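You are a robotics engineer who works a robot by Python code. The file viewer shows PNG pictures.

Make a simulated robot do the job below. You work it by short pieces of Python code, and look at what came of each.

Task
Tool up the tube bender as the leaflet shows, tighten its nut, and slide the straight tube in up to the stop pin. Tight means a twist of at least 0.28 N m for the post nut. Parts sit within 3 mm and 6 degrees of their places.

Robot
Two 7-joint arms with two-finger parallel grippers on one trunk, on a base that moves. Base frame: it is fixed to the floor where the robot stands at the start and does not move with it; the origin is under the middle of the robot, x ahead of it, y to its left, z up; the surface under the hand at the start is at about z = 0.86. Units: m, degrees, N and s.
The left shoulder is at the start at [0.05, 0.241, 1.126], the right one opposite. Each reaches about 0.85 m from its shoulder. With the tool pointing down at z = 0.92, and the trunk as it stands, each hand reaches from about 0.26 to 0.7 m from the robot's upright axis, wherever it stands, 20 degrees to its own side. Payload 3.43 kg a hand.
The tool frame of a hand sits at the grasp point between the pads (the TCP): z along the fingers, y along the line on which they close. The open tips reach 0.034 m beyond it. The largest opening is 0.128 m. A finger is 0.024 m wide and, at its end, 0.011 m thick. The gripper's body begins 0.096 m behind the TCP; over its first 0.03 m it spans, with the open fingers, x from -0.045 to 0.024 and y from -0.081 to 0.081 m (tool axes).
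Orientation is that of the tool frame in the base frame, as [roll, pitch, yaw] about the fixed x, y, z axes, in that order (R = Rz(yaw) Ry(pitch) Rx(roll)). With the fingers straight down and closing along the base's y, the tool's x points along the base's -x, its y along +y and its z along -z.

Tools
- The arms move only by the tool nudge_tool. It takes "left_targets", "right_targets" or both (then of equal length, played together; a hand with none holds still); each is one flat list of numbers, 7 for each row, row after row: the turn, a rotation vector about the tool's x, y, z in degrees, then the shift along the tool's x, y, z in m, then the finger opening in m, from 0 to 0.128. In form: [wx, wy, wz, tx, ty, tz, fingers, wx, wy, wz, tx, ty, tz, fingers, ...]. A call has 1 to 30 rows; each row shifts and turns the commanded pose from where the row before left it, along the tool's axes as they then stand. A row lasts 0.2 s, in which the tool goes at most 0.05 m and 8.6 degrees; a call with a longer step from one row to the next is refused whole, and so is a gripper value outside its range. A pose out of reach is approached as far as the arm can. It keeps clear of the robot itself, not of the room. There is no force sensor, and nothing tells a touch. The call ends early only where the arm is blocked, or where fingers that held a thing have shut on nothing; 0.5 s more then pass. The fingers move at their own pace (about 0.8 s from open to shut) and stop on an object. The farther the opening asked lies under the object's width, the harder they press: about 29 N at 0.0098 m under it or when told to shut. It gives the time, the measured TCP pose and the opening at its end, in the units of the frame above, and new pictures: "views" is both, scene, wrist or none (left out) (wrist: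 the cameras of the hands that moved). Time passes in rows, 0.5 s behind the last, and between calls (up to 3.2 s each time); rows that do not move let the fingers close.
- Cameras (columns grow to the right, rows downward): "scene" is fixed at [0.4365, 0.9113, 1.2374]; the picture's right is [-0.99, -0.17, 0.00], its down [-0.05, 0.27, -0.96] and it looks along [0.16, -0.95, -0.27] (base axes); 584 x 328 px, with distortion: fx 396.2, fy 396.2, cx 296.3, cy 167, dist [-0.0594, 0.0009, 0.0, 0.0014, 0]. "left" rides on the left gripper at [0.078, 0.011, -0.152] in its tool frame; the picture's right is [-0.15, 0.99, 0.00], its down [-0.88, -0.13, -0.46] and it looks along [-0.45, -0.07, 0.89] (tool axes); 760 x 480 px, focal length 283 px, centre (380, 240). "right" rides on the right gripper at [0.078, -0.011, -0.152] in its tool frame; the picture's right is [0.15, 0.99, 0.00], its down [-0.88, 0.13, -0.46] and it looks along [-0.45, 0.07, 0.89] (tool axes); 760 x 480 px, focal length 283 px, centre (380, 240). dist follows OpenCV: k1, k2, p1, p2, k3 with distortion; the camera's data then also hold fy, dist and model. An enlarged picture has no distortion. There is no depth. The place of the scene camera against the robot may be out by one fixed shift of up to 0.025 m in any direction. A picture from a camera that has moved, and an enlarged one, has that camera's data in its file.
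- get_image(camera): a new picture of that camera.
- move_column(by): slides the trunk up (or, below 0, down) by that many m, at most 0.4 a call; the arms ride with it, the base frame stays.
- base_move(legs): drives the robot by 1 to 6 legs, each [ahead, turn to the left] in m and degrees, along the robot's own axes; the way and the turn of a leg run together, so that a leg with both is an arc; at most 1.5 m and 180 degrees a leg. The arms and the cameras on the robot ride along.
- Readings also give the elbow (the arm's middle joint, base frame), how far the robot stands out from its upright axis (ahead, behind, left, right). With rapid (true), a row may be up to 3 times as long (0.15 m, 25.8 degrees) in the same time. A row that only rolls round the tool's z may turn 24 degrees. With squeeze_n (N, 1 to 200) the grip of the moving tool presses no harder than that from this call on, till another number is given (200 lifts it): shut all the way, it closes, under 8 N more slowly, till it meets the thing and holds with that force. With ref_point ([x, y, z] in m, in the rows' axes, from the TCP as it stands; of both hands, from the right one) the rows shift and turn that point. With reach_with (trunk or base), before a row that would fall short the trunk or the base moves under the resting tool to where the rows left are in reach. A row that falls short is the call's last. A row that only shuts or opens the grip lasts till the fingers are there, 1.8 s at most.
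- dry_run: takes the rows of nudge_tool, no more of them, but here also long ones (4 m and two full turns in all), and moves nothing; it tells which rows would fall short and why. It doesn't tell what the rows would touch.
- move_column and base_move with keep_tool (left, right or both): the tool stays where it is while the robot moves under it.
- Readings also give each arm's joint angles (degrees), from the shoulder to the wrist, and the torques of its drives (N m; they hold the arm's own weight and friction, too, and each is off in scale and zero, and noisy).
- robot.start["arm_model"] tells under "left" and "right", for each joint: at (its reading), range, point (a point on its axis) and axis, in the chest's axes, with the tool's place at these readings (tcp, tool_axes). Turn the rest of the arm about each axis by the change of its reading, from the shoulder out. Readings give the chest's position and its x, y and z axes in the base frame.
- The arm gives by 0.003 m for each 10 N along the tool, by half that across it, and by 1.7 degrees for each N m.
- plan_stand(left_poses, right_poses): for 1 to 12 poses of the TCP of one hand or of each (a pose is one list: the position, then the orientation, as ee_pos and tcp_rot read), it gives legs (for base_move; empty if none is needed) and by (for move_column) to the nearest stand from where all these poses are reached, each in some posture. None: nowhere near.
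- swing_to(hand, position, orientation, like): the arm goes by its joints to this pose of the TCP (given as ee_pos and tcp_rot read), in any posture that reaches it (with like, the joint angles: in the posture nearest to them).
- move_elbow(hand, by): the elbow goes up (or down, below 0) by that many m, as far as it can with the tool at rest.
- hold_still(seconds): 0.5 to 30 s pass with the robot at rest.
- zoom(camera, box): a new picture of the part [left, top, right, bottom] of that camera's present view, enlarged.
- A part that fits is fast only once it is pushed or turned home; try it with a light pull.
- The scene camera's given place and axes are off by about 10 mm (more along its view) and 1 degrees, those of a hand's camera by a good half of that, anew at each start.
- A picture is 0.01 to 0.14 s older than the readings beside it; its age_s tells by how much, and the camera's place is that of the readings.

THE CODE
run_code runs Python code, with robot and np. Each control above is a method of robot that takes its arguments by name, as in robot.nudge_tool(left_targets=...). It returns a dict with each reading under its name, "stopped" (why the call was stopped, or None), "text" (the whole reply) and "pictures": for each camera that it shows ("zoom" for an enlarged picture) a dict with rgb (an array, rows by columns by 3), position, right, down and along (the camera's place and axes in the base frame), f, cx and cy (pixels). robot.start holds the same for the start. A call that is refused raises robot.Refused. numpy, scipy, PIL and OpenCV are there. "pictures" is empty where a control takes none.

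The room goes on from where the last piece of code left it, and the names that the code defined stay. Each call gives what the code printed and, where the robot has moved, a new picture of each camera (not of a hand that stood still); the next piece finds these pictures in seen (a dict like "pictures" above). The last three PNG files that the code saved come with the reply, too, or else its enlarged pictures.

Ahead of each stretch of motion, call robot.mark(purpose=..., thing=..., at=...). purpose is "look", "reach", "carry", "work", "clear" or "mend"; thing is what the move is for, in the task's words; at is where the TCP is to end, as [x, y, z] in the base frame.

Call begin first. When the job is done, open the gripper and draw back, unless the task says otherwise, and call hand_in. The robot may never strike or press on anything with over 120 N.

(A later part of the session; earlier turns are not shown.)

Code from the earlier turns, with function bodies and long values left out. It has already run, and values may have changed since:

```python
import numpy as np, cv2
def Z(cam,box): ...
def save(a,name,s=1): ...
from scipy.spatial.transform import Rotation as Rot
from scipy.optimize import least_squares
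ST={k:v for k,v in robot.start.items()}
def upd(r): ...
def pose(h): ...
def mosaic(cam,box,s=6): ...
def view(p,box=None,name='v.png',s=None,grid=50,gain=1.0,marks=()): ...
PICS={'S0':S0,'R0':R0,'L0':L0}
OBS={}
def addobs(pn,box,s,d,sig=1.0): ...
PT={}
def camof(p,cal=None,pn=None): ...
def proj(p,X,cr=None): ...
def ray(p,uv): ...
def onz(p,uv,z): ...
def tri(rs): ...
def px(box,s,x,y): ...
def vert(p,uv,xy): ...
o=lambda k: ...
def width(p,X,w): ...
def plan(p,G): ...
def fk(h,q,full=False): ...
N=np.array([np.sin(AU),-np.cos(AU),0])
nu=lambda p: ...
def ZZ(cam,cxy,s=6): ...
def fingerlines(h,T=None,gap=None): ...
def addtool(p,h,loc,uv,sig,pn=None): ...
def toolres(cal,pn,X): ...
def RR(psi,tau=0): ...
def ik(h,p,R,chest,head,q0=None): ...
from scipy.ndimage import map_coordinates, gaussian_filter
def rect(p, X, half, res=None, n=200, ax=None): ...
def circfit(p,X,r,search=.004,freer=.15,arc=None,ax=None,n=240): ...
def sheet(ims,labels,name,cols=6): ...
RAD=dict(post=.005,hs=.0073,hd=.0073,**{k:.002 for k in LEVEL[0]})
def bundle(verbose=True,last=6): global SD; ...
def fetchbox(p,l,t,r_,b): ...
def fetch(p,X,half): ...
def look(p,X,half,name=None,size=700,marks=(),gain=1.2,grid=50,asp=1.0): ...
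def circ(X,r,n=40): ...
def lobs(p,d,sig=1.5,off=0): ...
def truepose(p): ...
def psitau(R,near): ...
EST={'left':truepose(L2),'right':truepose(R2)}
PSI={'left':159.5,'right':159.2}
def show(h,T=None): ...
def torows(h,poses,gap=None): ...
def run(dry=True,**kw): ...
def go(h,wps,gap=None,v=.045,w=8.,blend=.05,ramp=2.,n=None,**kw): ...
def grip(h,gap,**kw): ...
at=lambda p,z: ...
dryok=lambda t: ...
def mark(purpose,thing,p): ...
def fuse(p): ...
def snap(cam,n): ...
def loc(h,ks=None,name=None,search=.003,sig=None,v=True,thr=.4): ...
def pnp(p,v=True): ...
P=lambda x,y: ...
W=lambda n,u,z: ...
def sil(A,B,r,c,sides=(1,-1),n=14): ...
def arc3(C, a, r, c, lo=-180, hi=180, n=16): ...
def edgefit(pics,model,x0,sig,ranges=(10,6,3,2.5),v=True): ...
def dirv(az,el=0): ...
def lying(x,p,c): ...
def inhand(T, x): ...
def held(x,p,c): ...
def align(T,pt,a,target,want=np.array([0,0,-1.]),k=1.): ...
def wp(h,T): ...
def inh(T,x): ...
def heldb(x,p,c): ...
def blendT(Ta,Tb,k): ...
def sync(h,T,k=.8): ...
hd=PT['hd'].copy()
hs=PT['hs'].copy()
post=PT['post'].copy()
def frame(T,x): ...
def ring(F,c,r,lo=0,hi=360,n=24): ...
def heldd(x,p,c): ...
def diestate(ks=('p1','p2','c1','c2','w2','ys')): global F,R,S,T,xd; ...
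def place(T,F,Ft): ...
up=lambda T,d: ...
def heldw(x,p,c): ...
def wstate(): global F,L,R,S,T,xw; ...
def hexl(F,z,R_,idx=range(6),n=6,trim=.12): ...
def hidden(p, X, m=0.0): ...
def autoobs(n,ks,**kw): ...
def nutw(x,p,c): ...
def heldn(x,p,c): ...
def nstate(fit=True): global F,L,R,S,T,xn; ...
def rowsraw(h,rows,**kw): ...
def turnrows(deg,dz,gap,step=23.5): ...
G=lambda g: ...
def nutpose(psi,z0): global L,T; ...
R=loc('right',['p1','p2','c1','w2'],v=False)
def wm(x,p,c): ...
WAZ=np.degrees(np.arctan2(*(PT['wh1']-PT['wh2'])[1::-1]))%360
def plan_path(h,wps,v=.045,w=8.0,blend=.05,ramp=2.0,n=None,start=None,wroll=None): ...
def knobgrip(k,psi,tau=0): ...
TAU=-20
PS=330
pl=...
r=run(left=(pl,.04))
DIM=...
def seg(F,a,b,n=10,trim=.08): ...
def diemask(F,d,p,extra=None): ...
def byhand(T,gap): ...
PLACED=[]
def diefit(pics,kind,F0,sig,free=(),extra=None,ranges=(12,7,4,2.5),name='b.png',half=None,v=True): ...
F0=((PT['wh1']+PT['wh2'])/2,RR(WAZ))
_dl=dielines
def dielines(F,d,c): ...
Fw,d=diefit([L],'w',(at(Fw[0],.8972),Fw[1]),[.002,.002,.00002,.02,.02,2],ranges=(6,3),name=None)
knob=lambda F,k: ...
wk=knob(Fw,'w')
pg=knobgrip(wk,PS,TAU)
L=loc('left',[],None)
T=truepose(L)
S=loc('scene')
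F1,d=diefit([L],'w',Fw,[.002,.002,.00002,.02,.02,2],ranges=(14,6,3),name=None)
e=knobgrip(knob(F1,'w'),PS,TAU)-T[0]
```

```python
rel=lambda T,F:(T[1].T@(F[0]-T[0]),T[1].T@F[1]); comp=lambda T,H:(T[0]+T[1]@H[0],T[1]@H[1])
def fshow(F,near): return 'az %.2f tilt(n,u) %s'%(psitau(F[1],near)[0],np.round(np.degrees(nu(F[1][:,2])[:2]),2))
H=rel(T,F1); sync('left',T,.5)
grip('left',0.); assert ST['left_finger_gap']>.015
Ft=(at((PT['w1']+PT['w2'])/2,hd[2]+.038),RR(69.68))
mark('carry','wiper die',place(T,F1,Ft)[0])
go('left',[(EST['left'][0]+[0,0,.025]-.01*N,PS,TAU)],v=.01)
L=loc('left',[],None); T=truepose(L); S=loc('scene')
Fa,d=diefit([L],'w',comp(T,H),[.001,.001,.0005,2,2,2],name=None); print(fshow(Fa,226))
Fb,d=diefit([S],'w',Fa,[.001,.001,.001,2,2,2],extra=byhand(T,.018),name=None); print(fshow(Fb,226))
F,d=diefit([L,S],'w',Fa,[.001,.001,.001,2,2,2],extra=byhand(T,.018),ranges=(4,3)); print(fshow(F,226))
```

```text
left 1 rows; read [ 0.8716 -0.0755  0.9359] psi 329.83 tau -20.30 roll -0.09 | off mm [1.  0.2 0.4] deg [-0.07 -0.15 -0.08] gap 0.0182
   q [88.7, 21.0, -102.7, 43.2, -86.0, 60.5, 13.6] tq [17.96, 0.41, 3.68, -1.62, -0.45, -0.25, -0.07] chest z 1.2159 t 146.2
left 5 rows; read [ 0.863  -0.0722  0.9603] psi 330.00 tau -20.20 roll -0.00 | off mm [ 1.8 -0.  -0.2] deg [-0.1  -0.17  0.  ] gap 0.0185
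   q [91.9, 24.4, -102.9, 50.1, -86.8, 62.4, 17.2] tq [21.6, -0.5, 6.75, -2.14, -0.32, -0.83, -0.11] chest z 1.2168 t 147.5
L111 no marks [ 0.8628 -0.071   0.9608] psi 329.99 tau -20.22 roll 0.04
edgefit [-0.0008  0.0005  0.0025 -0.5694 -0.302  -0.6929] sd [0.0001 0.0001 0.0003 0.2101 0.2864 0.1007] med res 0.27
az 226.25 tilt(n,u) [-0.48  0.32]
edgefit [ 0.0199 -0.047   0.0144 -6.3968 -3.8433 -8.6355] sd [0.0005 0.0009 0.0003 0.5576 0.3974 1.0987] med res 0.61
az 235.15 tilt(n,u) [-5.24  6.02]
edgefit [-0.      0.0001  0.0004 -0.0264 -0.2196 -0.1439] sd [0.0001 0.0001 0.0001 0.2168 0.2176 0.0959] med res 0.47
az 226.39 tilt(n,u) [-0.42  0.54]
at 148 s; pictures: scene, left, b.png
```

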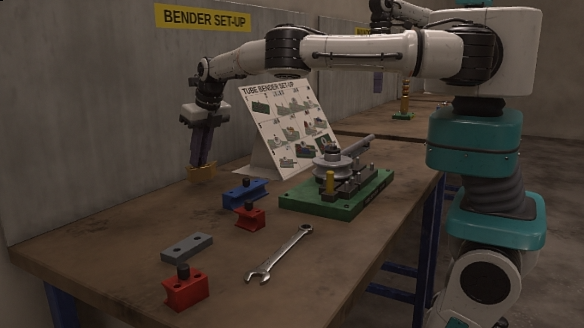

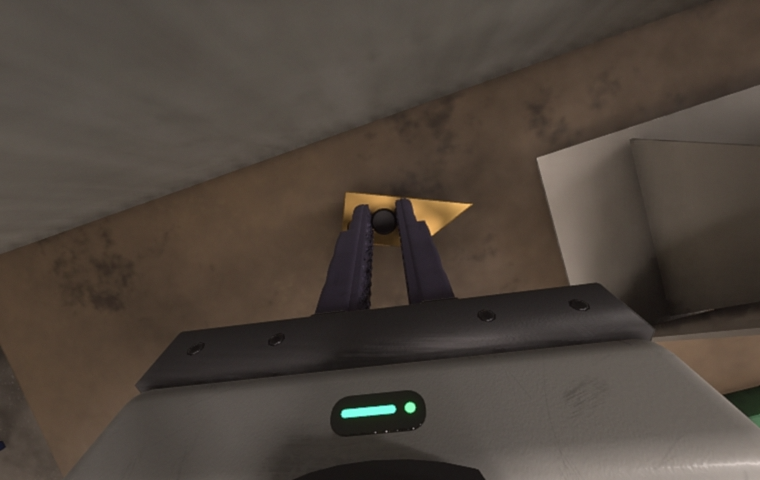

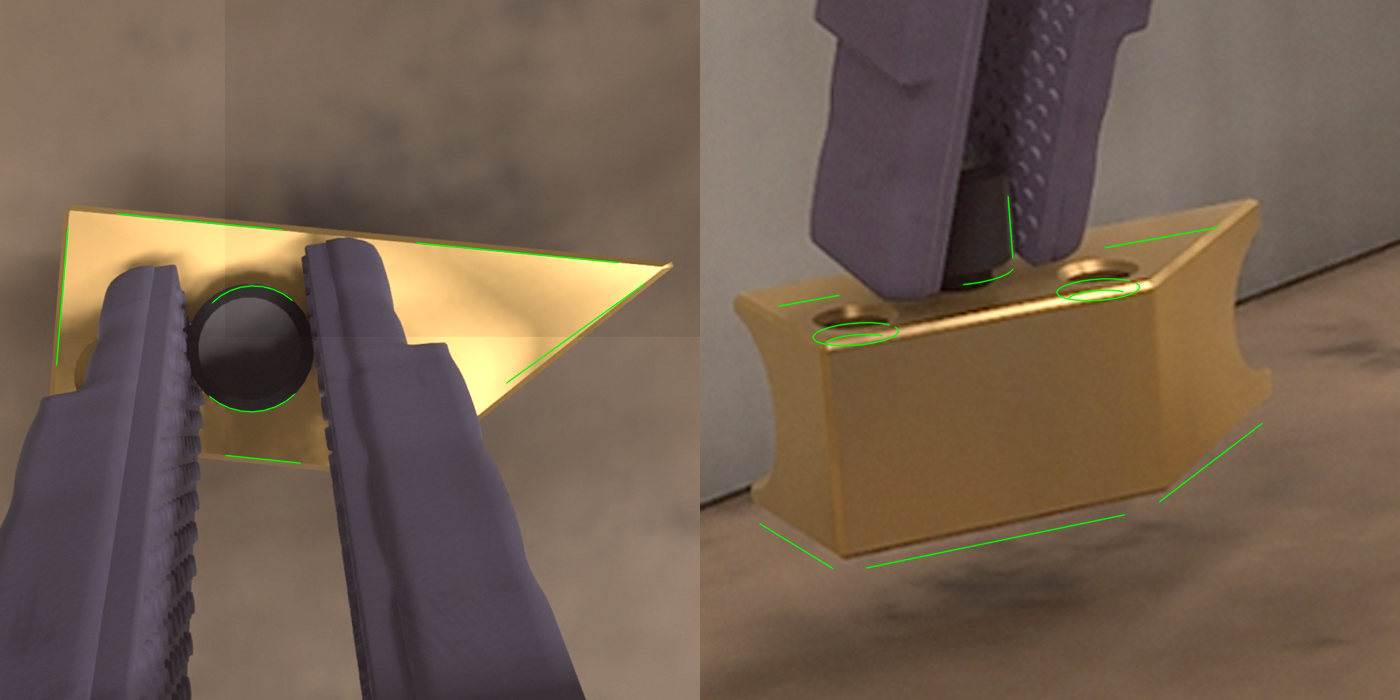

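```python
def edgefit(pics,model,x0,sig,ranges=(10,6,3,2.5),v=True,xs=None):
    x0=np.array(x0,float); x=(x0 if xs is None else xs).copy(); sig=np.array(sig,float); G_={}
    crs={p['name']:camof(p) for p in pics}
    for p in pics:
        uv=np.vstack([proj(p,l) for l in model(x,p,crs[p['name']][0])]); l,t=np.maximum(uv.min(0)-45,0).astype(int); r_,b=(uv.max(0)+45).astype(int)
        if 'have' in p: fetchbox(p,l+20,t+20,r_-20,b-20)
        G_[p['name']]=(gaussian_filter(np.sqrt(p['rgb'][t:b,l:r_].astype(float)),(.8,.8,0)),np.array([l,t]))
    for rg0 in ranges:
        M={}
        for p in pics:
            rg=rg0 if p['cam']!='scene' else max(rg0/2.5,1.8)
            im,o=G_[p['name']]; UV=[];NN=[]
            for l in model(x,p,crs[p['name']][0]):
                uv=proj(p,l); tg=np.gradient(uv,axis=0); tg/=np.linalg.norm(tg,axis=1,keepdims=True)+1e-9; UV.append(uv); NN.append(tg[:,::-1]*[1,-1])
            uv=np.vstack(UV); nn=np.vstack(NN); k=np.arange(-rg-.5,rg+.51,.25); tg=nn[:,::-1]*[1,-1]; prof=0
            for sh in(-1.5,0,1.5):
                q=uv[:,None]+k[None,:,None]*nn[:,None]+sh*tg[:,None]-o
                prof=prof+np.stack([map_coordinates(im[...,c],[q[...,1],q[...,0]],order=1,mode='nearest') for c in range(3)],-1)/3
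            g=np.linalg.norm(prof[:,4:]-prof[:,:-4],axis=-1); kk=k[2:-2]; pk=np.zeros_like(g,bool); pk[:,1:-1]=(g[:,1:-1]>=g[:,:-2])&(g[:,1:-1]>=g[:,2:])
            j=(g*pk*np.exp(-.5*(kk/(1.2*rg))**2)).argmax(1); gm=(g*pk)[np.arange(len(j)),j]
            M[p['name']]=(uv+kk[j][:,None]*nn,nn,np.clip(gm/.25,0,1),max(rg/3,.7))
        def res(x):
            r=[(x-x0)/sig*2]
            for p in pics:
                m,nn,w,fs=M[p['name']]; cr=crs[p['name']]; e=((proj(p,np.vstack(model(x,p,cr[0])),cr)-m)*nn).sum(1)/fs
                r.append(w*np.sign(e)*np.sqrt(np.log1p(e*e)))
            return np.concatenate(r)
        s=least_squares(res,x,x_scale=sig,max_nfev=30); x=s.x
    if v: print('edgefit',np.round(x,4),'med res %.2f'%np.median(abs(s.fun[len(x):])))
    return x
def dielines(F,d,c):
    V=np.array([(d['x0'],d['f']),(d['x2'],d['f']),(d['x1'],d['b']),(d['x0'],d['b'])]); top=[];bot=[];inn=[]; ch=d.get('ch',.0008)
    for i in range(4):
        a,b=V[i],V[(i+1)%4]; e=b-a; nn=np.array([e[1],-e[0]])/np.linalg.norm(e); n=int(6+np.linalg.norm(e)/.007)
        top.append(seg(F,(*a,ch),(*b,ch),n)); bot.append(seg(F,(*a,.038-ch),(*b,.038-ch),n)); inn.append(seg(F,(*(a-ch*nn),0),(*(b-ch*nn),0),n))
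    m=top+bot
    for s in(1,-1): m+=[ring(F,[s*d['h'],0,0],.007,0,345,24),ring(F,[s*d['h'],0,.0016],.0054,0,345,24)]
    K=F[0]+F[1]@[d['kx'],d['ky'],0]; a=F[1][:,2]
    return m+[arc3(K-.020*a,a,.0095,c,100,260,16),arc3(K-.0055*a,a,.0095,c,-80,80,16)]+sil(K-.018*a,K-.007*a,.0095,c,n=4)+inn
_dm=diemask
def diemask(F,d,p,extra=None):
    out=_dm(F,d,p,extra); c=camof(p)[0]; cl=(c-F[0])@F[1]; m=dielines(F,d,c); steep=-cl[2]/np.linalg.norm(cl)>.75
    for j in range(16,20):
        Y=(m[j]-F[0])@F[1]
        for z in np.linspace(-.004,-.022,7):
            Q=Y+(cl-Y)*((z-Y[:,2])/(cl[2]-Y[:,2]))[:,None]; out[j]&=np.hypot(Q[:,0]-d['kx'],Q[:,1]-d['ky'])>.0105
        if not steep:
            if not out[j-16].any(): out[j][:]=False
            out[j-16][:]=False
    return out
DIM['w'].update(x0=-.033,x1=.0238,x2=.066,f=-.027,b=.012)
_,d=diefit([PICS['L107']],'w',Fw,[.001,.001,.00002,.02,.02,1],free=('x0','x1','x2','f','b','kx','ky'),ranges=(4,3),name='a.png'); DIM['w'].update(d)
F,d=diefit([L],'w',comp(T,H),[.001,.001,.0002,1,1,2],name=None); print(fshow(F,226))
F,d=diefit([L,S],'w',F,[.001,.001,.001,1,1,2],extra=byhand(T,.018),ranges=(5,3)); print(fshow(F,226))
```

```text
edgefit [ 0.     -0.      0.     -0.0013 -0.0003 -0.0472 -0.033   0.0243  0.0663 -0.0272  0.012  -0.     -0.008 ] med res 0.57
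edgefit [-0.0006  0.0001  0.      0.2047 -0.3209 -0.8621] med res 0.64
az 226.42 tilt(n,u) [0.24 0.03]
edgefit [ 0.      0.0001 -0.0001 -0.5126  0.2561 -0.0806] med res 0.56
az 226.50 tilt(n,u) [-0.34 -0.  ]
at 148 s; pictures: a.png, b.png
```

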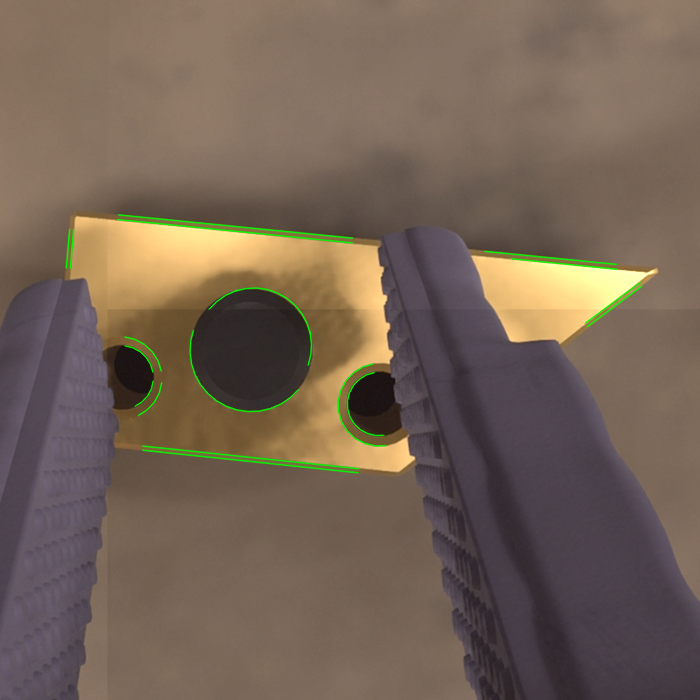

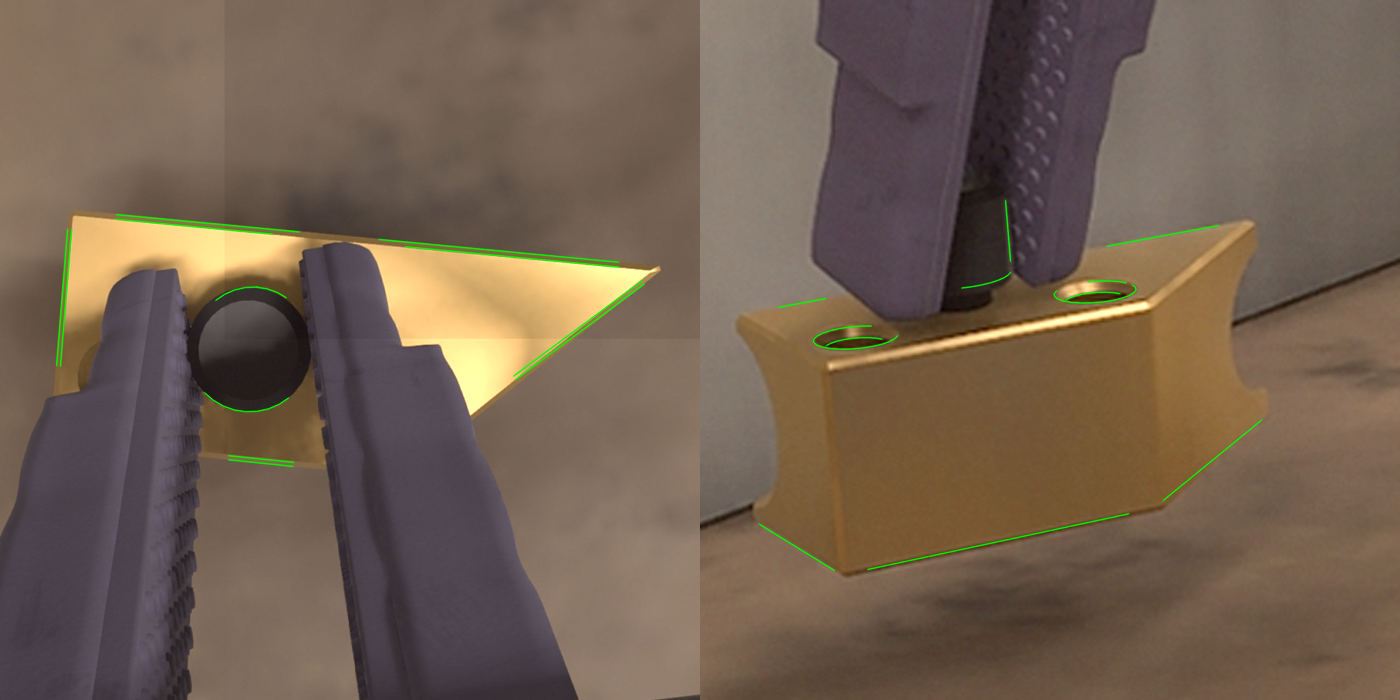

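```python
H=rel(T,F); sync('left',T,.5); KIND='w'
Tt=place(T,F,Ft); ps,ta=psitau(Tt[1],175); print(Tt[0],ps,ta)
def viaF(Fp,az,near):
    Tq=place(T,F,(Fp,RR(az))); return (Tq[0],*psitau(Tq[1],near),Tq[1])
wps=[viaF(W(.63,.21,1.04),180,285),viaF(at(Ft[0],1.052)+W(.01,.03,0),82,187),viaF(at(Ft[0],1.035),69.68,175),viaF(Ft[0]+[0,0,.045],69.68,175)]
pl=plan_path('left',wps,v=.028,w=7.5,blend=.05,ramp=3); print(len(pl))
def clearance(pl,H,kind):
    d=DIM[kind]; g=np.array([[x,y,.038] for x in np.linspace(d['x0'],d['x2'],12) for y in np.linspace(d['f'],d['b'],5)]); out=[]
    for q,Q,_ in pl:
        Fq=comp((q,Q),H); P_=Fq[0]+g@Fq[1].T
        out.append(min(np.hypot(np.maximum(np.linalg.norm(P_[:,:2]-cc[:2],axis=1)-rr,0),np.maximum(P_[:,2]-z1,0)).min() for cc,rr,z1 in((post,.054,.948),(post,.022,.977),(post,.011,.991),(hs,.009,.96))))
    return np.round(np.array(out)*1e3)
print(clearance(pl,H,'w'))
assert clearance(pl,H,'w').min()>5
r=run(left=(pl,None)); print(r['left_elbow'])
LK=['p1','p2','c1','c2','d1','d2','post']
def state(lk,rk,pics='LR',name='b.png'):
    global L,S,R,T,F,H
    L=loc('left',lk,'a.png'); T=truepose(L); S=loc('scene'); R=loc('right',rk,v=False)
    ex=byhand(T,.018)
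    F,_=diefit([L],KIND,comp(T,H),[.0007,.0007,.0002,.7,.7,2],extra=ex,name=None,ranges=(7,4,2.5),v=False)
    F,_=diefit([dict(L=L,S=S,R=R)[c] for c in pics],KIND,F,[.001,.001,.001,1,1,2],extra=ex,ranges=(4,3),name=name,v=False)
    H2=rel(T,F); print('slip mm',np.round((H2[0]-H[0])*1e3,1),'deg',np.round(np.degrees(Rot.from_matrix(H[1].T@H2[1]).as_rotvec()),1)); H=H2
    E=[nu(F[0]+F[1]@[s*DIM[KIND]['h'],0,.038]-(Ft[0]+Ft[1]@[s*DIM[KIND]['h'],0,.038]))*1e3 for s in(1,-1)]
    print('holes vs seat (n,u,z) mm',np.round(E[0],1),np.round(E[1],1),fshow(F,psitau(Ft[1],180)[0]))
    return np.array(E)
E=state(LK,['p2','p1','c1','c2'])
```

```text
[ 0.4477 -0.1729  0.986 ] 173.1724320333827 -20.55295316579022
28
[248. 235. 213. 188. 165. 142. 122. 104.  86.  71.  63.  59.  50.  43.  38.  30.  21.  18.  19.  20.  21.  21.  20.  18.  16.   8.   8.   6.]
left 28 rows; read [ 0.4477 -0.173   1.0297] psi 173.00 tau -20.90 roll 0.00 | off mm [ 0.  -0.1 -1.3] deg [ 0.06  0.34 -0.17] gap 0.0185
   q [95.5, 14.7, -90.5, 94.4, -63.9, 89.4, -86.7] tq [15.1, 0.13, 8.11, -1.21, 0.84, 0.1, -0.07] chest z 1.2172 t 153.5
[0.5643, 0.1131, 1.2455]
L113 [ 0.4474 -0.1731  1.03  ] psi 173.03 tau -20.84 roll 0.03 | pn [ 0.2 -0.1  0.3] [ 0.01 -0.    0.03] {'p1': 0.1, 'p2': 0.7, 'c1': 0.2, 'c2': 0.5, 'd1': 0.1, 'd2': 0.2, 'post': 0.7}
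slip mm [-0.  -0.  -0.1] deg [ 0.   0.  -0.1]
holes vs seat (n,u,z) mm [-0.6 -0.3 44.2] [-0.6 -0.3 44.2] az 69.59 tilt(n,u) [-0.33  0.01]
at 154 s; pictures: scene, left, a.png, b.png
```

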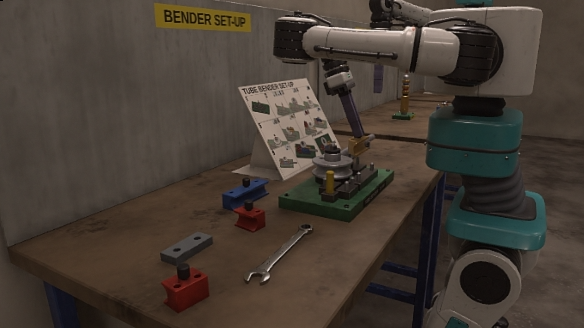

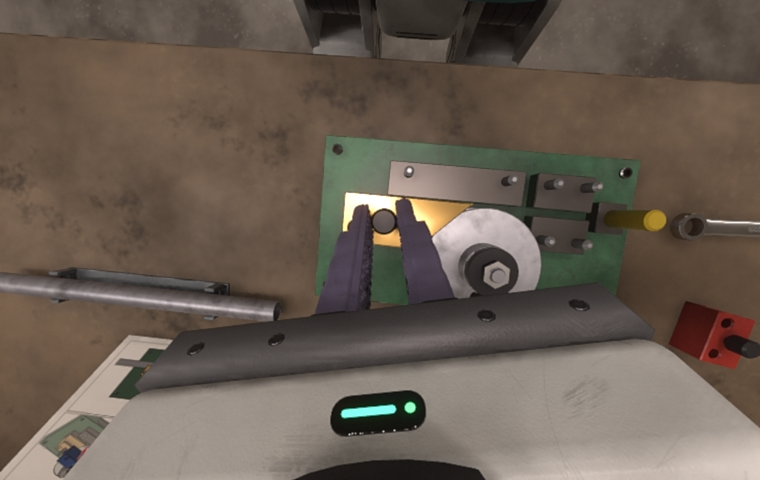

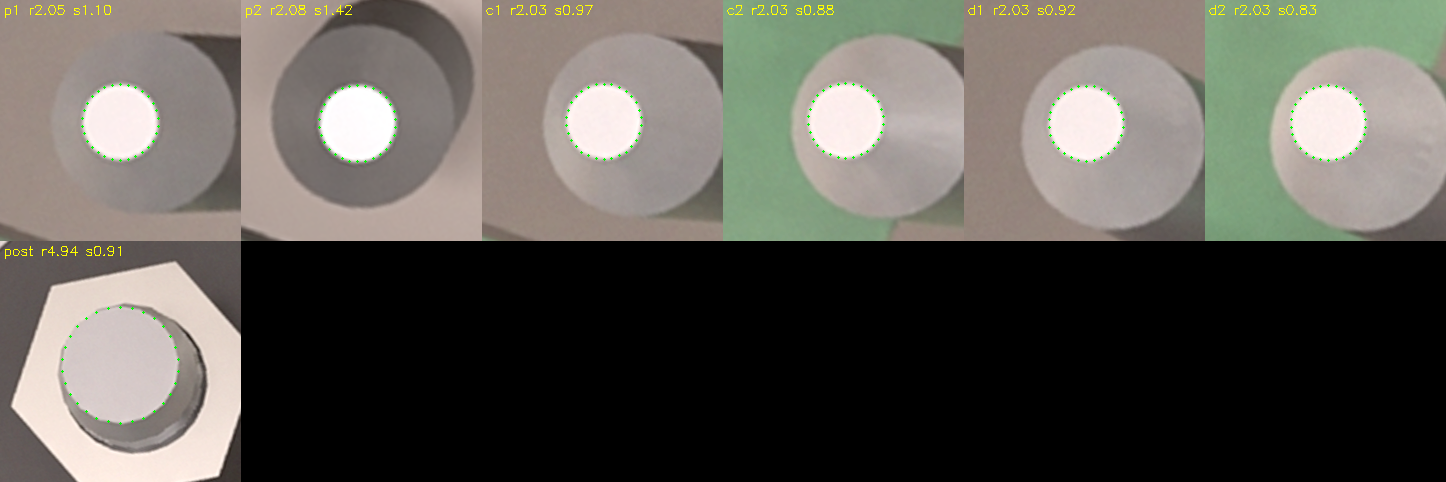

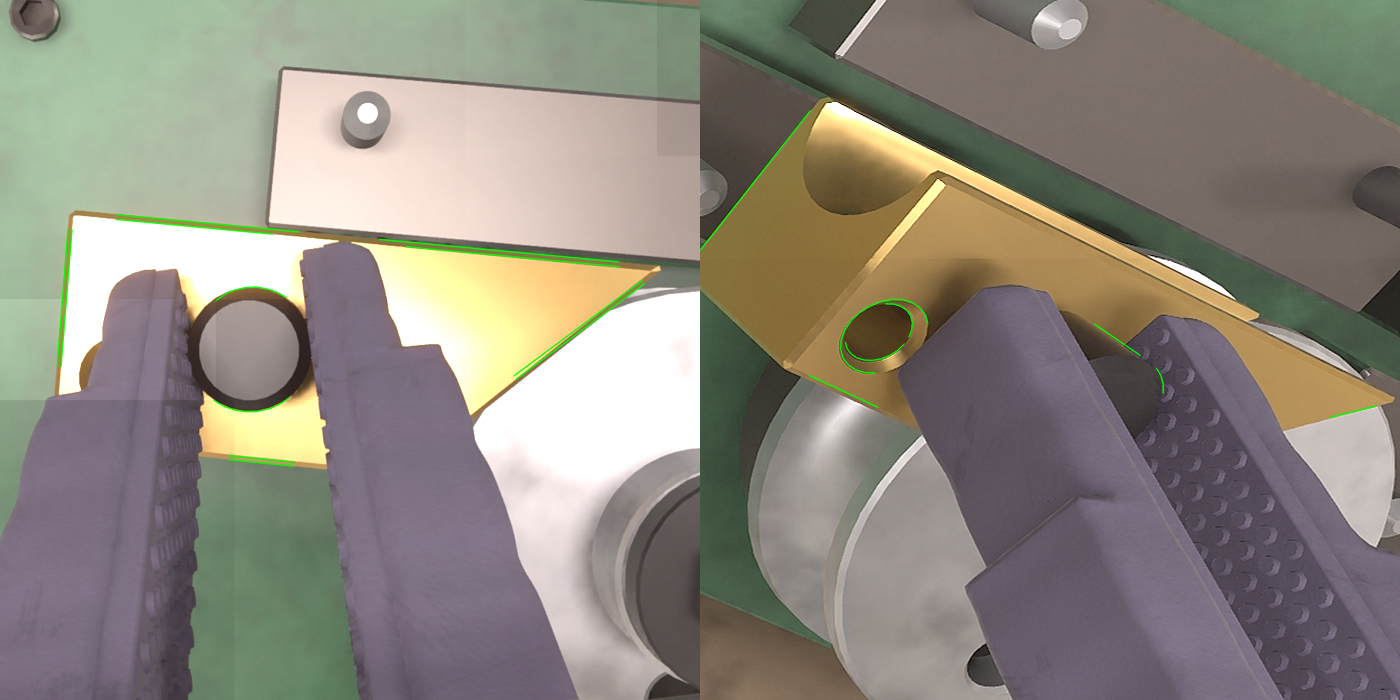

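```python
def seat(lk,rk,thing,pics='LR'):
    global E
    sync('left',T,.7); Tt=place(T,F,Ft); z0=F[0][2]-Ft[0][2]
    go('left',[wp('left',up(Tt,max(z0-.006,.024))),wp('left',up(Tt,.014))],v=.006,blend=.003)
    E=state(lk,rk,pics)
    if abs(E[:,2].mean()-14)<2.5:
        mark('work',thing,Tt[0])
        go('left',[wp('left',up(Tt,-.002))],v=.005)
        E=state(lk,rk,pics)
seat(LK,['p2','p1','c1','c2'],'wiper die')
```

```text
left 8 rows; read [ 0.4488 -0.1746  1.0008] psi 173.10 tau -20.30 roll 0.28 | off mm [ 1.2 -1.7  1. ] deg [ 0.31 -0.25 -0.02] gap 0.0185
   q [92.9, 14.5, -92.5, 94.5, -67.0, 87.2, -87.2] tq [15.75, -0.48, 8.25, -1.05, 0.55, -0.07, -0.04] chest z 1.2171 t 155.5
L116 [ 0.448  -0.1737  1.0009] psi 173.12 tau -20.35 roll 0.27 | pn [-0.4  0.3  0.1] [0.01 0.02 0.01] {'p1': 0.4, 'p2': 0.1, 'c1': 0.5, 'c2': 0.3, 'd1': 0.3, 'd2': 0.5}
slip mm [-0.  -0.  -0.1] deg [-0.2  0.   0.1]
holes vs seat (n,u,z) mm [ 0.9 -0.1 15.2] [ 0.9 -0.1 14.9] az 69.62 tilt(n,u) [0.25 0.37]
left 6 rows; read [ 0.4475 -0.172   0.9849] psi 173.10 tau -20.20 roll 0.00 | off mm [-0.1  0.9  1.1] deg [ 0.02 -0.32 -0.02] gap 0.0185
   q [91.4, 14.7, -93.4, 95.0, -68.7, 85.7, -87.5] tq [14.05, -0.31, 6.16, -0.39, 0.23, -0.21, -0.05] chest z 1.2164 t 157.0
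L119 [ 0.4479 -0.1731  0.9861] psi 173.07 tau -20.13 roll -0.05 | pn [ 0.2 -0.8 -0.3] [-0.02  0.01 -0.01] {'p1': 0.2, 'p2': 0.4, 'c1': 0.4, 'c2': 0.3, 'd1': 0.5, 'd2': 0.6}
slip mm [ 0.  -0.   0.1] deg [ 0.1 -0.1 -0.1]
holes vs seat (n,u,z) mm [ 0.8 -0.2  0.2] [ 0.8 -0.2  0.2] az 69.64 tilt(n,u) [ 0.4  -0.03]
at 157 s; pictures: scene, left, a.png, b.png
```

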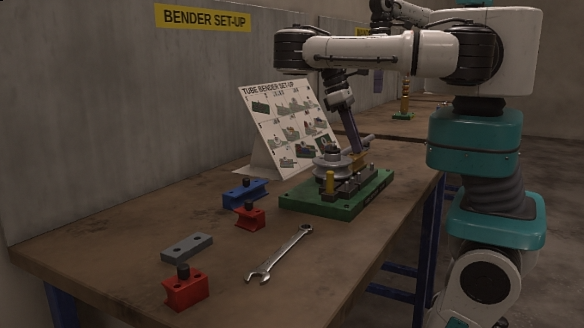

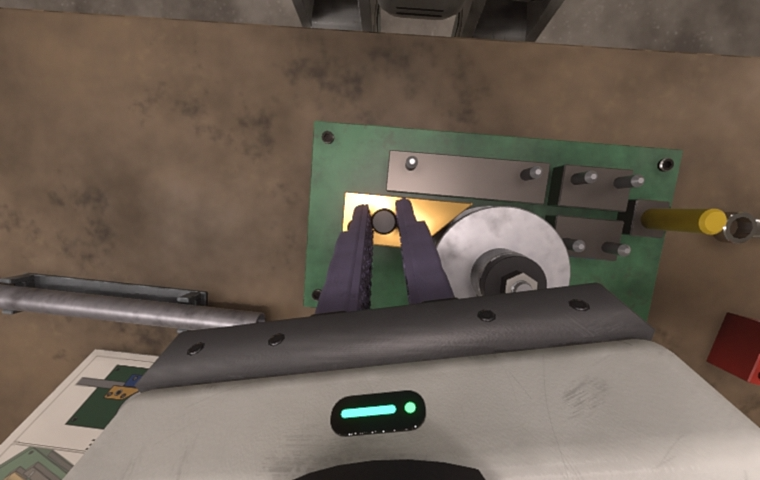

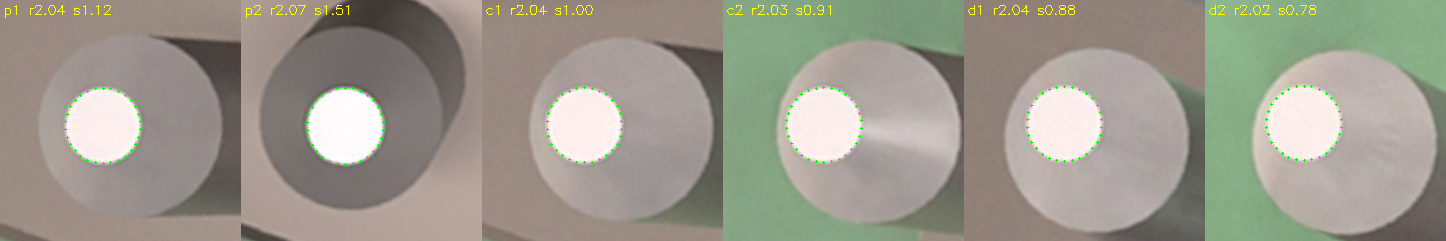

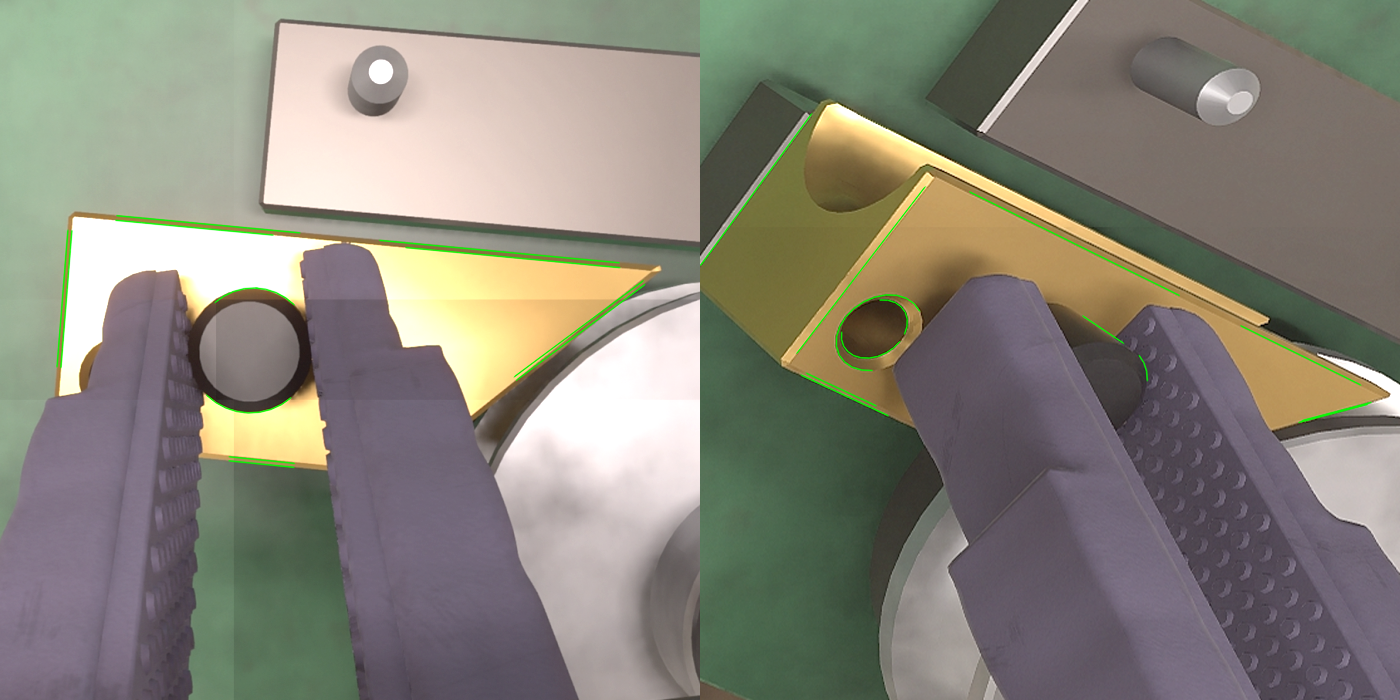

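```python
def release(thing):
    mark('clear',thing,EST['left'][0]+[0,0,.06])
    run(dry=False,left=([(EST['left'][0]+[0,0,.002],EST['left'][1],PSI['left'])]*2,0.036))
release('wiper die'); PLACED.append((Ft,dict(DIM['w'])))
for k in 'rb': DIM[k].update(f=-.0272,b=.012)
KIND='r'; az=332.
Fp=(PT['r2h1']+.018*dirv(az),RR(az)); print(knob(Fp,'r')-PT['r2k'])
PS=242.; pg=knobgrip(PT['r2k'],PS)+[0,0,.001]
mark('reach','clamp die',pg)
p0=EST['left'][0]
r=go('left',[(at(p0,1.055)+.012*N,178,-18),(W(.54,.27,1.045),228,-5),(pg+[0,0,.075],PS,0),(pg+[0,0,.028],PS,0)],v=.04,blend=.04)
def hover(lk,free=()):
    global L,S,T,Fp
    L=loc('left',lk,'a.png',sig=2); T=truepose(L); S=loc('scene')
    Fp,d=diefit([L,S],KIND,Fp,[.001,.001,.0002,.02,.02,2],free=free,extra=byhand(T,.036),ranges=(8,4,3)); DIM[KIND].update(d)
    print(fshow(Fp,az),'err',nu(knobgrip(knob(Fp,KIND),PS)-T[0])*1e3)
hover(['r2k','r2h1','r2h2','bh2','bk'],('x0','x1','x2','f','b','ky'))
```

```text
left 2 rows; read [ 0.4483 -0.1738  0.9868] psi 173.13 tau -20.10 roll -0.09 | off mm [ 0.7 -0.9  1. ] deg [-0.09 -0.41  0.02] gap 0.0364
   q [91.5, 14.8, -93.3, 95.1, -68.7, 85.7, -87.4] tq [13.45, -0.43, 5.92, -0.67, 0.27, 0.13, -0.1] chest z 1.2163 t 158.0
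[0.     0.0004 0.0003]
left 15 rows; read [0.6635 0.1512 0.9637] psi 241.90 tau -0.10 roll -0.20 | off mm [ 0.7 -0.6 -0.3] deg [-0.18 -0.13 -0.1 ] gap 0.0364
   q [97.8, 69.1, -102.6, 104.4, -88.7, 84.0, -62.5] tq [9.94, -1.8, 5.94, -0.25, -0.2, 0.07, -0.06] chest z 1.2166 t 161.4
drop r2h2 26.86262640357021
L122 [0.6639 0.1514 0.9647] psi 241.95 tau -0.02 roll -0.20 | pn [-0.1 -0.6  0.4] [-0.02 -0.    0.  ] {'r2h1': 0.8, 'bh2': 0.4, 'bk': 1.1}
edgefit [ 0.0001  0.0003 -0.     -0.0055  0.0001  1.0831 -0.0289  0.0288  0.0289 -0.0276  0.0119 -0.0079] med res 0.37
az 330.92 tilt(n,u) [-0.   -0.01] err [ -1.081   -0.0522 -29.3735]
at 161 s; pictures: scene, left, a.png, b.png
```

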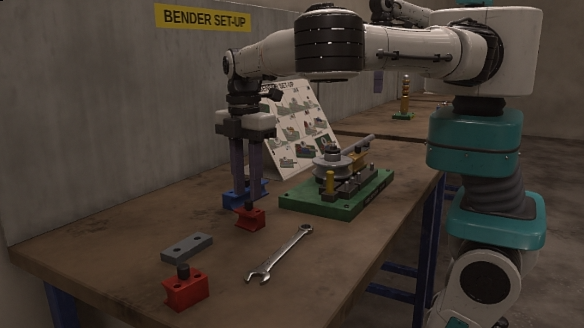

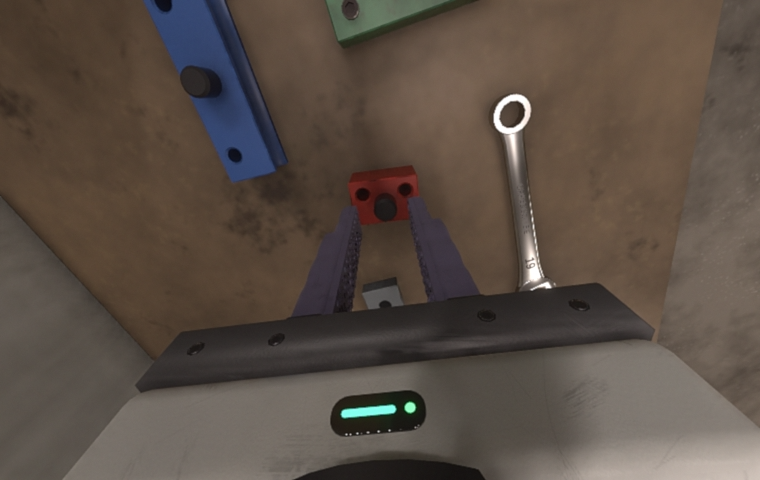

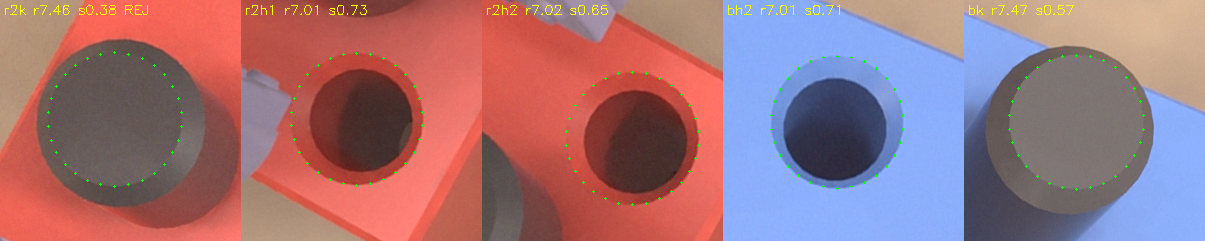

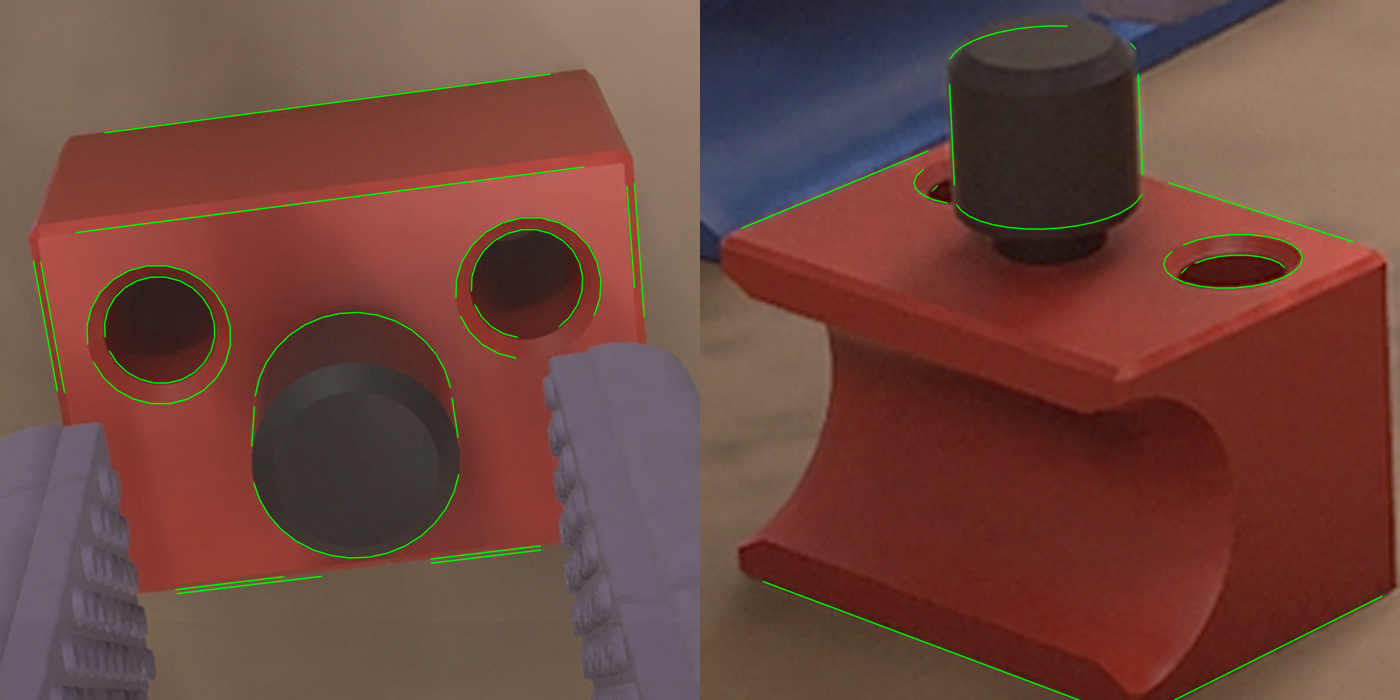

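```python
DIM['r'].update(x0=-.029,x1=.029,x2=.029,f=-.0275,b=.012,ky=-.008); DIM['b'].update(f=-.0275)
def pick(lk):
    global L,T,F,H
    sync('left',T,.8); pg=knobgrip(knob(Fp,KIND),PS)
    go('left',[(pg,PS,0)],v=.01,gap=.030)
    L=loc('left',lk,None,sig=2); T=truepose(L)
    F,_=diefit([L],KIND,Fp,[.001,.001,.0001,.02,.02,1],ranges=(7,3),name=None,v=False)
    e=knobgrip(knob(F,KIND),PS)-T[0]; print('err',nu(e)*1e3); assert np.linalg.norm(e)<.004
    EST['left']=(T[0],EST['left'][1]); d=.7*e if np.linalg.norm(e)>.001 else 0*e
    run(dry=False,left=([(T[0]+d,EST['left'][1],PS)]*(2 if d.any() else 1),0.)); assert ST['left_finger_gap']>.015
    L=loc('left',[k for k in lk if k[:2] not in OWN],None,sig=2); T=truepose(L)
    F,_=diefit([L],KIND,F,[.001,.001,.0002,.1,.1,2],ranges=(9,4,3),name=None,v=False); H=rel(T,F); print('knob in tool',T[1].T@(knob(F,KIND)-T[0])*1e3,fshow(F,az))
OWN=['r2']; pick(['r2h1','bh2','bk'])
Ft=(at((PT['d1']+PT['d2'])/2,hd[2]+.038),RR(69.68))
mark('carry','clamp die',place(T,F,Ft)[0]); sync('left',T,.5)
wps=[viaF(F[0]+[0,0,.085],345,256),viaF(Ft[0]+W(.03,.012,.075),62,332),viaF(Ft[0]+[0,0,.07],69.68,340),viaF(Ft[0]+[0,0,.044],69.68,340)]
pl=plan_path('left',wps,v=.028,w=7.5,blend=.04,ramp=3); cl=clearance(pl,H,KIND); print(cl); assert cl.min()>5
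run(left=(pl,None))
LK=['c1','c2','p1','post','ys','bh1','bh2','bk']; RK=['p2','p1','c1','c2']
E=state(LK,RK,'LS')
```

```text
left 5 rows; read [0.6625 0.151  0.9351] psi 241.90 tau -0.10 roll -0.20 | off mm [-0.4 -0.8 -0.2] deg [-0.18 -0.13 -0.1 ] gap 0.0305
   q [94.4, 69.0, -103.7, 104.2, -90.9, 80.2, -62.4] tq [9.54, -1.62, 5.98, -0.82, -0.08, 0.12, -0.09] chest z 1.2166 t 162.8
L124 [0.6627 0.1527 0.9356] psi 241.96 tau 0.01 roll -0.17 | pn [ 0.2  0.8 -0.2] [ 0.02 -0.    0.01] {'bh2': 1.1, 'bk': 1.3}
err [ 0.5815 -0.8764 -0.4494]
left 2 rows; read [0.6635 0.1513 0.936 ] psi 241.90 tau -0.10 roll -0.20 | off mm [ 0.6 -0.7  0.7] deg [-0.18 -0.13 -0.1 ] gap 0.0186
   q [94.4, 68.8, -103.7, 104.1, -90.9, 80.2, -62.3] tq [10.16, -0.75, 6.13, -0.26, -0.19, 0.02, -0.1] chest z 1.2166 t 163.8
L125 [0.6631 0.1519 0.9358] psi 241.92 tau -0.01 roll -0.14 | pn [-0.1  0.1 -0.4] [ 0.01  0.01 -0.01] {'bh2': 1.7, 'bk': 1.4}
knob in tool [-0.1392 -0.0746 16.8391] az 330.83 tilt(n,u) [-0.    0.08]
[155. 154. 152. 147. 133. 116. 100.  86.  70.  52.  37.  32.  36.  35.  27.  16.  11.   7.]
left 18 rows; read [ 0.5003 -0.0039  1.0313] psi 340.80 tau 0.10 roll -0.00 | off mm [0.5 0.9 1. ] deg [-0.08  0.22  0.04] gap 0.0186
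   q [108.1, 47.6, -98.9, 128.7, -77.8, 86.2, 81.1] tq [11.29, -1.0, 6.35, -1.93, -0.14, 0.12, -0.12] chest z 1.2159 t 167.8
L126 [ 0.5002 -0.0045  1.0312] psi 340.82 tau -0.03 roll -0.04 | pn [ 0.7 -0.3 -0.6] [ 0.   -0.01  0.03] {'p1': 0.7, 'post': 0.8, 'ys': 1.3}
slip mm [ 0.  -0.   0.2] deg [-0.1 -0.2 -0.1]
holes vs seat (n,u,z) mm [ 0.2  0.2 44.6] [ 0.3  0.2 44.8] az 69.88 tilt(n,u) [ 0.01 -0.33]
at 168 s; pictures: scene, left, a.png, b.png
```

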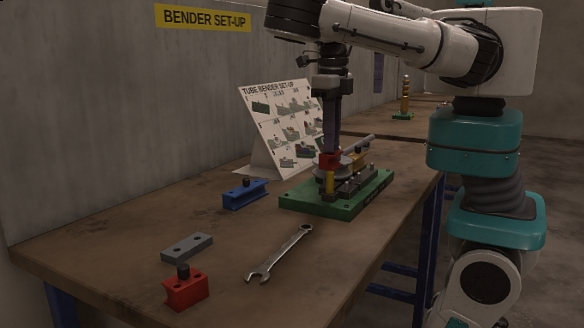

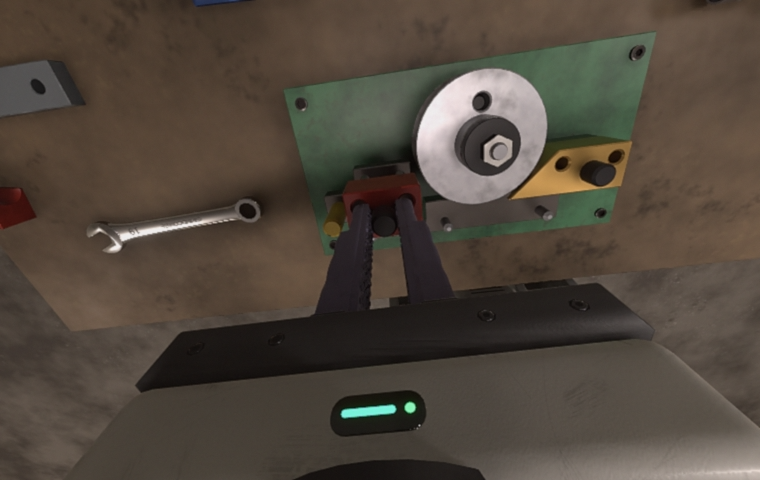

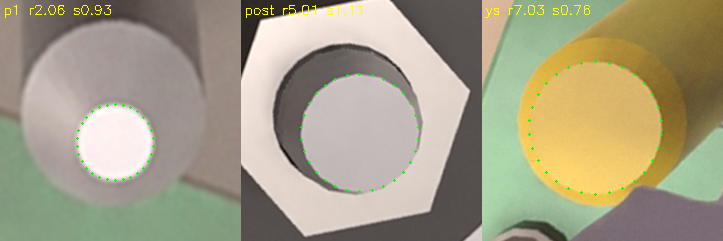

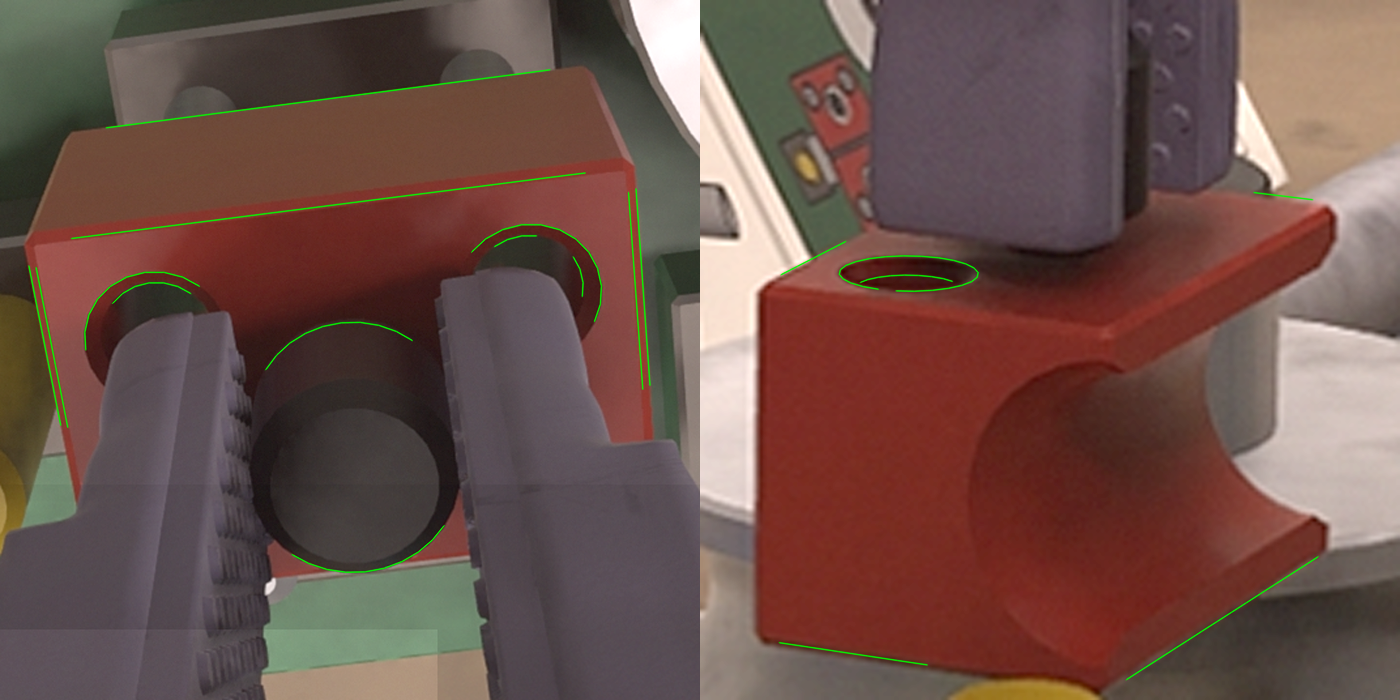

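```python
LK=['p1','p2','post','ys']
seat(LK,['p2','p1','c1'],'clamp die','LS')
```

```text
left 8 rows; read [ 0.5004 -0.0066  0.9992] psi 340.70 tau 0.10 roll -0.70 | off mm [ 0.6 -1.6 -1.3] deg [0.36 0.01 0.07] gap 0.0186
   q [105.5, 46.5, -102.7, 129.1, -82.5, 83.0, 82.2] tq [11.5, -0.96, 6.22, -1.61, -0.19, 0.09, -0.14] chest z 1.2165 t 169.6
L129 [ 0.4996 -0.0062  0.9996] psi 340.74 tau 0.12 roll -0.65 | pn [ 0.1 -0.   0.4] [-0.01  0.04 -0.  ] {'p1': 1.0, 'p2': 0.9, 'post': 1.1}
slip mm [ 0.2  0.  -0.4] deg [0.1 0.2 0.1]
holes vs seat (n,u,z) mm [ 0.2 -0.7 13.7] [ 0.2 -0.7 13.4] az 69.71 tilt(n,u) [-0.2   0.45]
left 6 rows; read [ 0.4989 -0.0062  0.9872] psi 340.90 tau 0.20 roll -0.40 | off mm [-0.9 -1.2  2.7] deg [0.11 0.2  0.27] gap 0.0186
   q [103.8, 46.7, -103.7, 129.4, -85.0, 81.7, 82.5] tq [9.02, -1.32, 4.66, -0.7, -0.26, -0.16, -0.13] chest z 1.2167 t 170.8
L132 [ 0.4995 -0.0051  0.9869] psi 340.79 tau 0.13 roll -0.42 | pn [ 0.   0.3 -0.5] [ 0.04 -0.03 -0.02] {'p1': 0.4, 'p2': 1.6, 'post': 0.4}
slip mm [-0.1 -0.   0.3] deg [0.  0.1 0. ]
holes vs seat (n,u,z) mm [-0.5  0.1  0.5] [-0.4  0.1  0.4] az 69.75 tilt(n,u) [-0.23  0.27]
at 171 s; pictures: scene, left, a.png, b.png
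```

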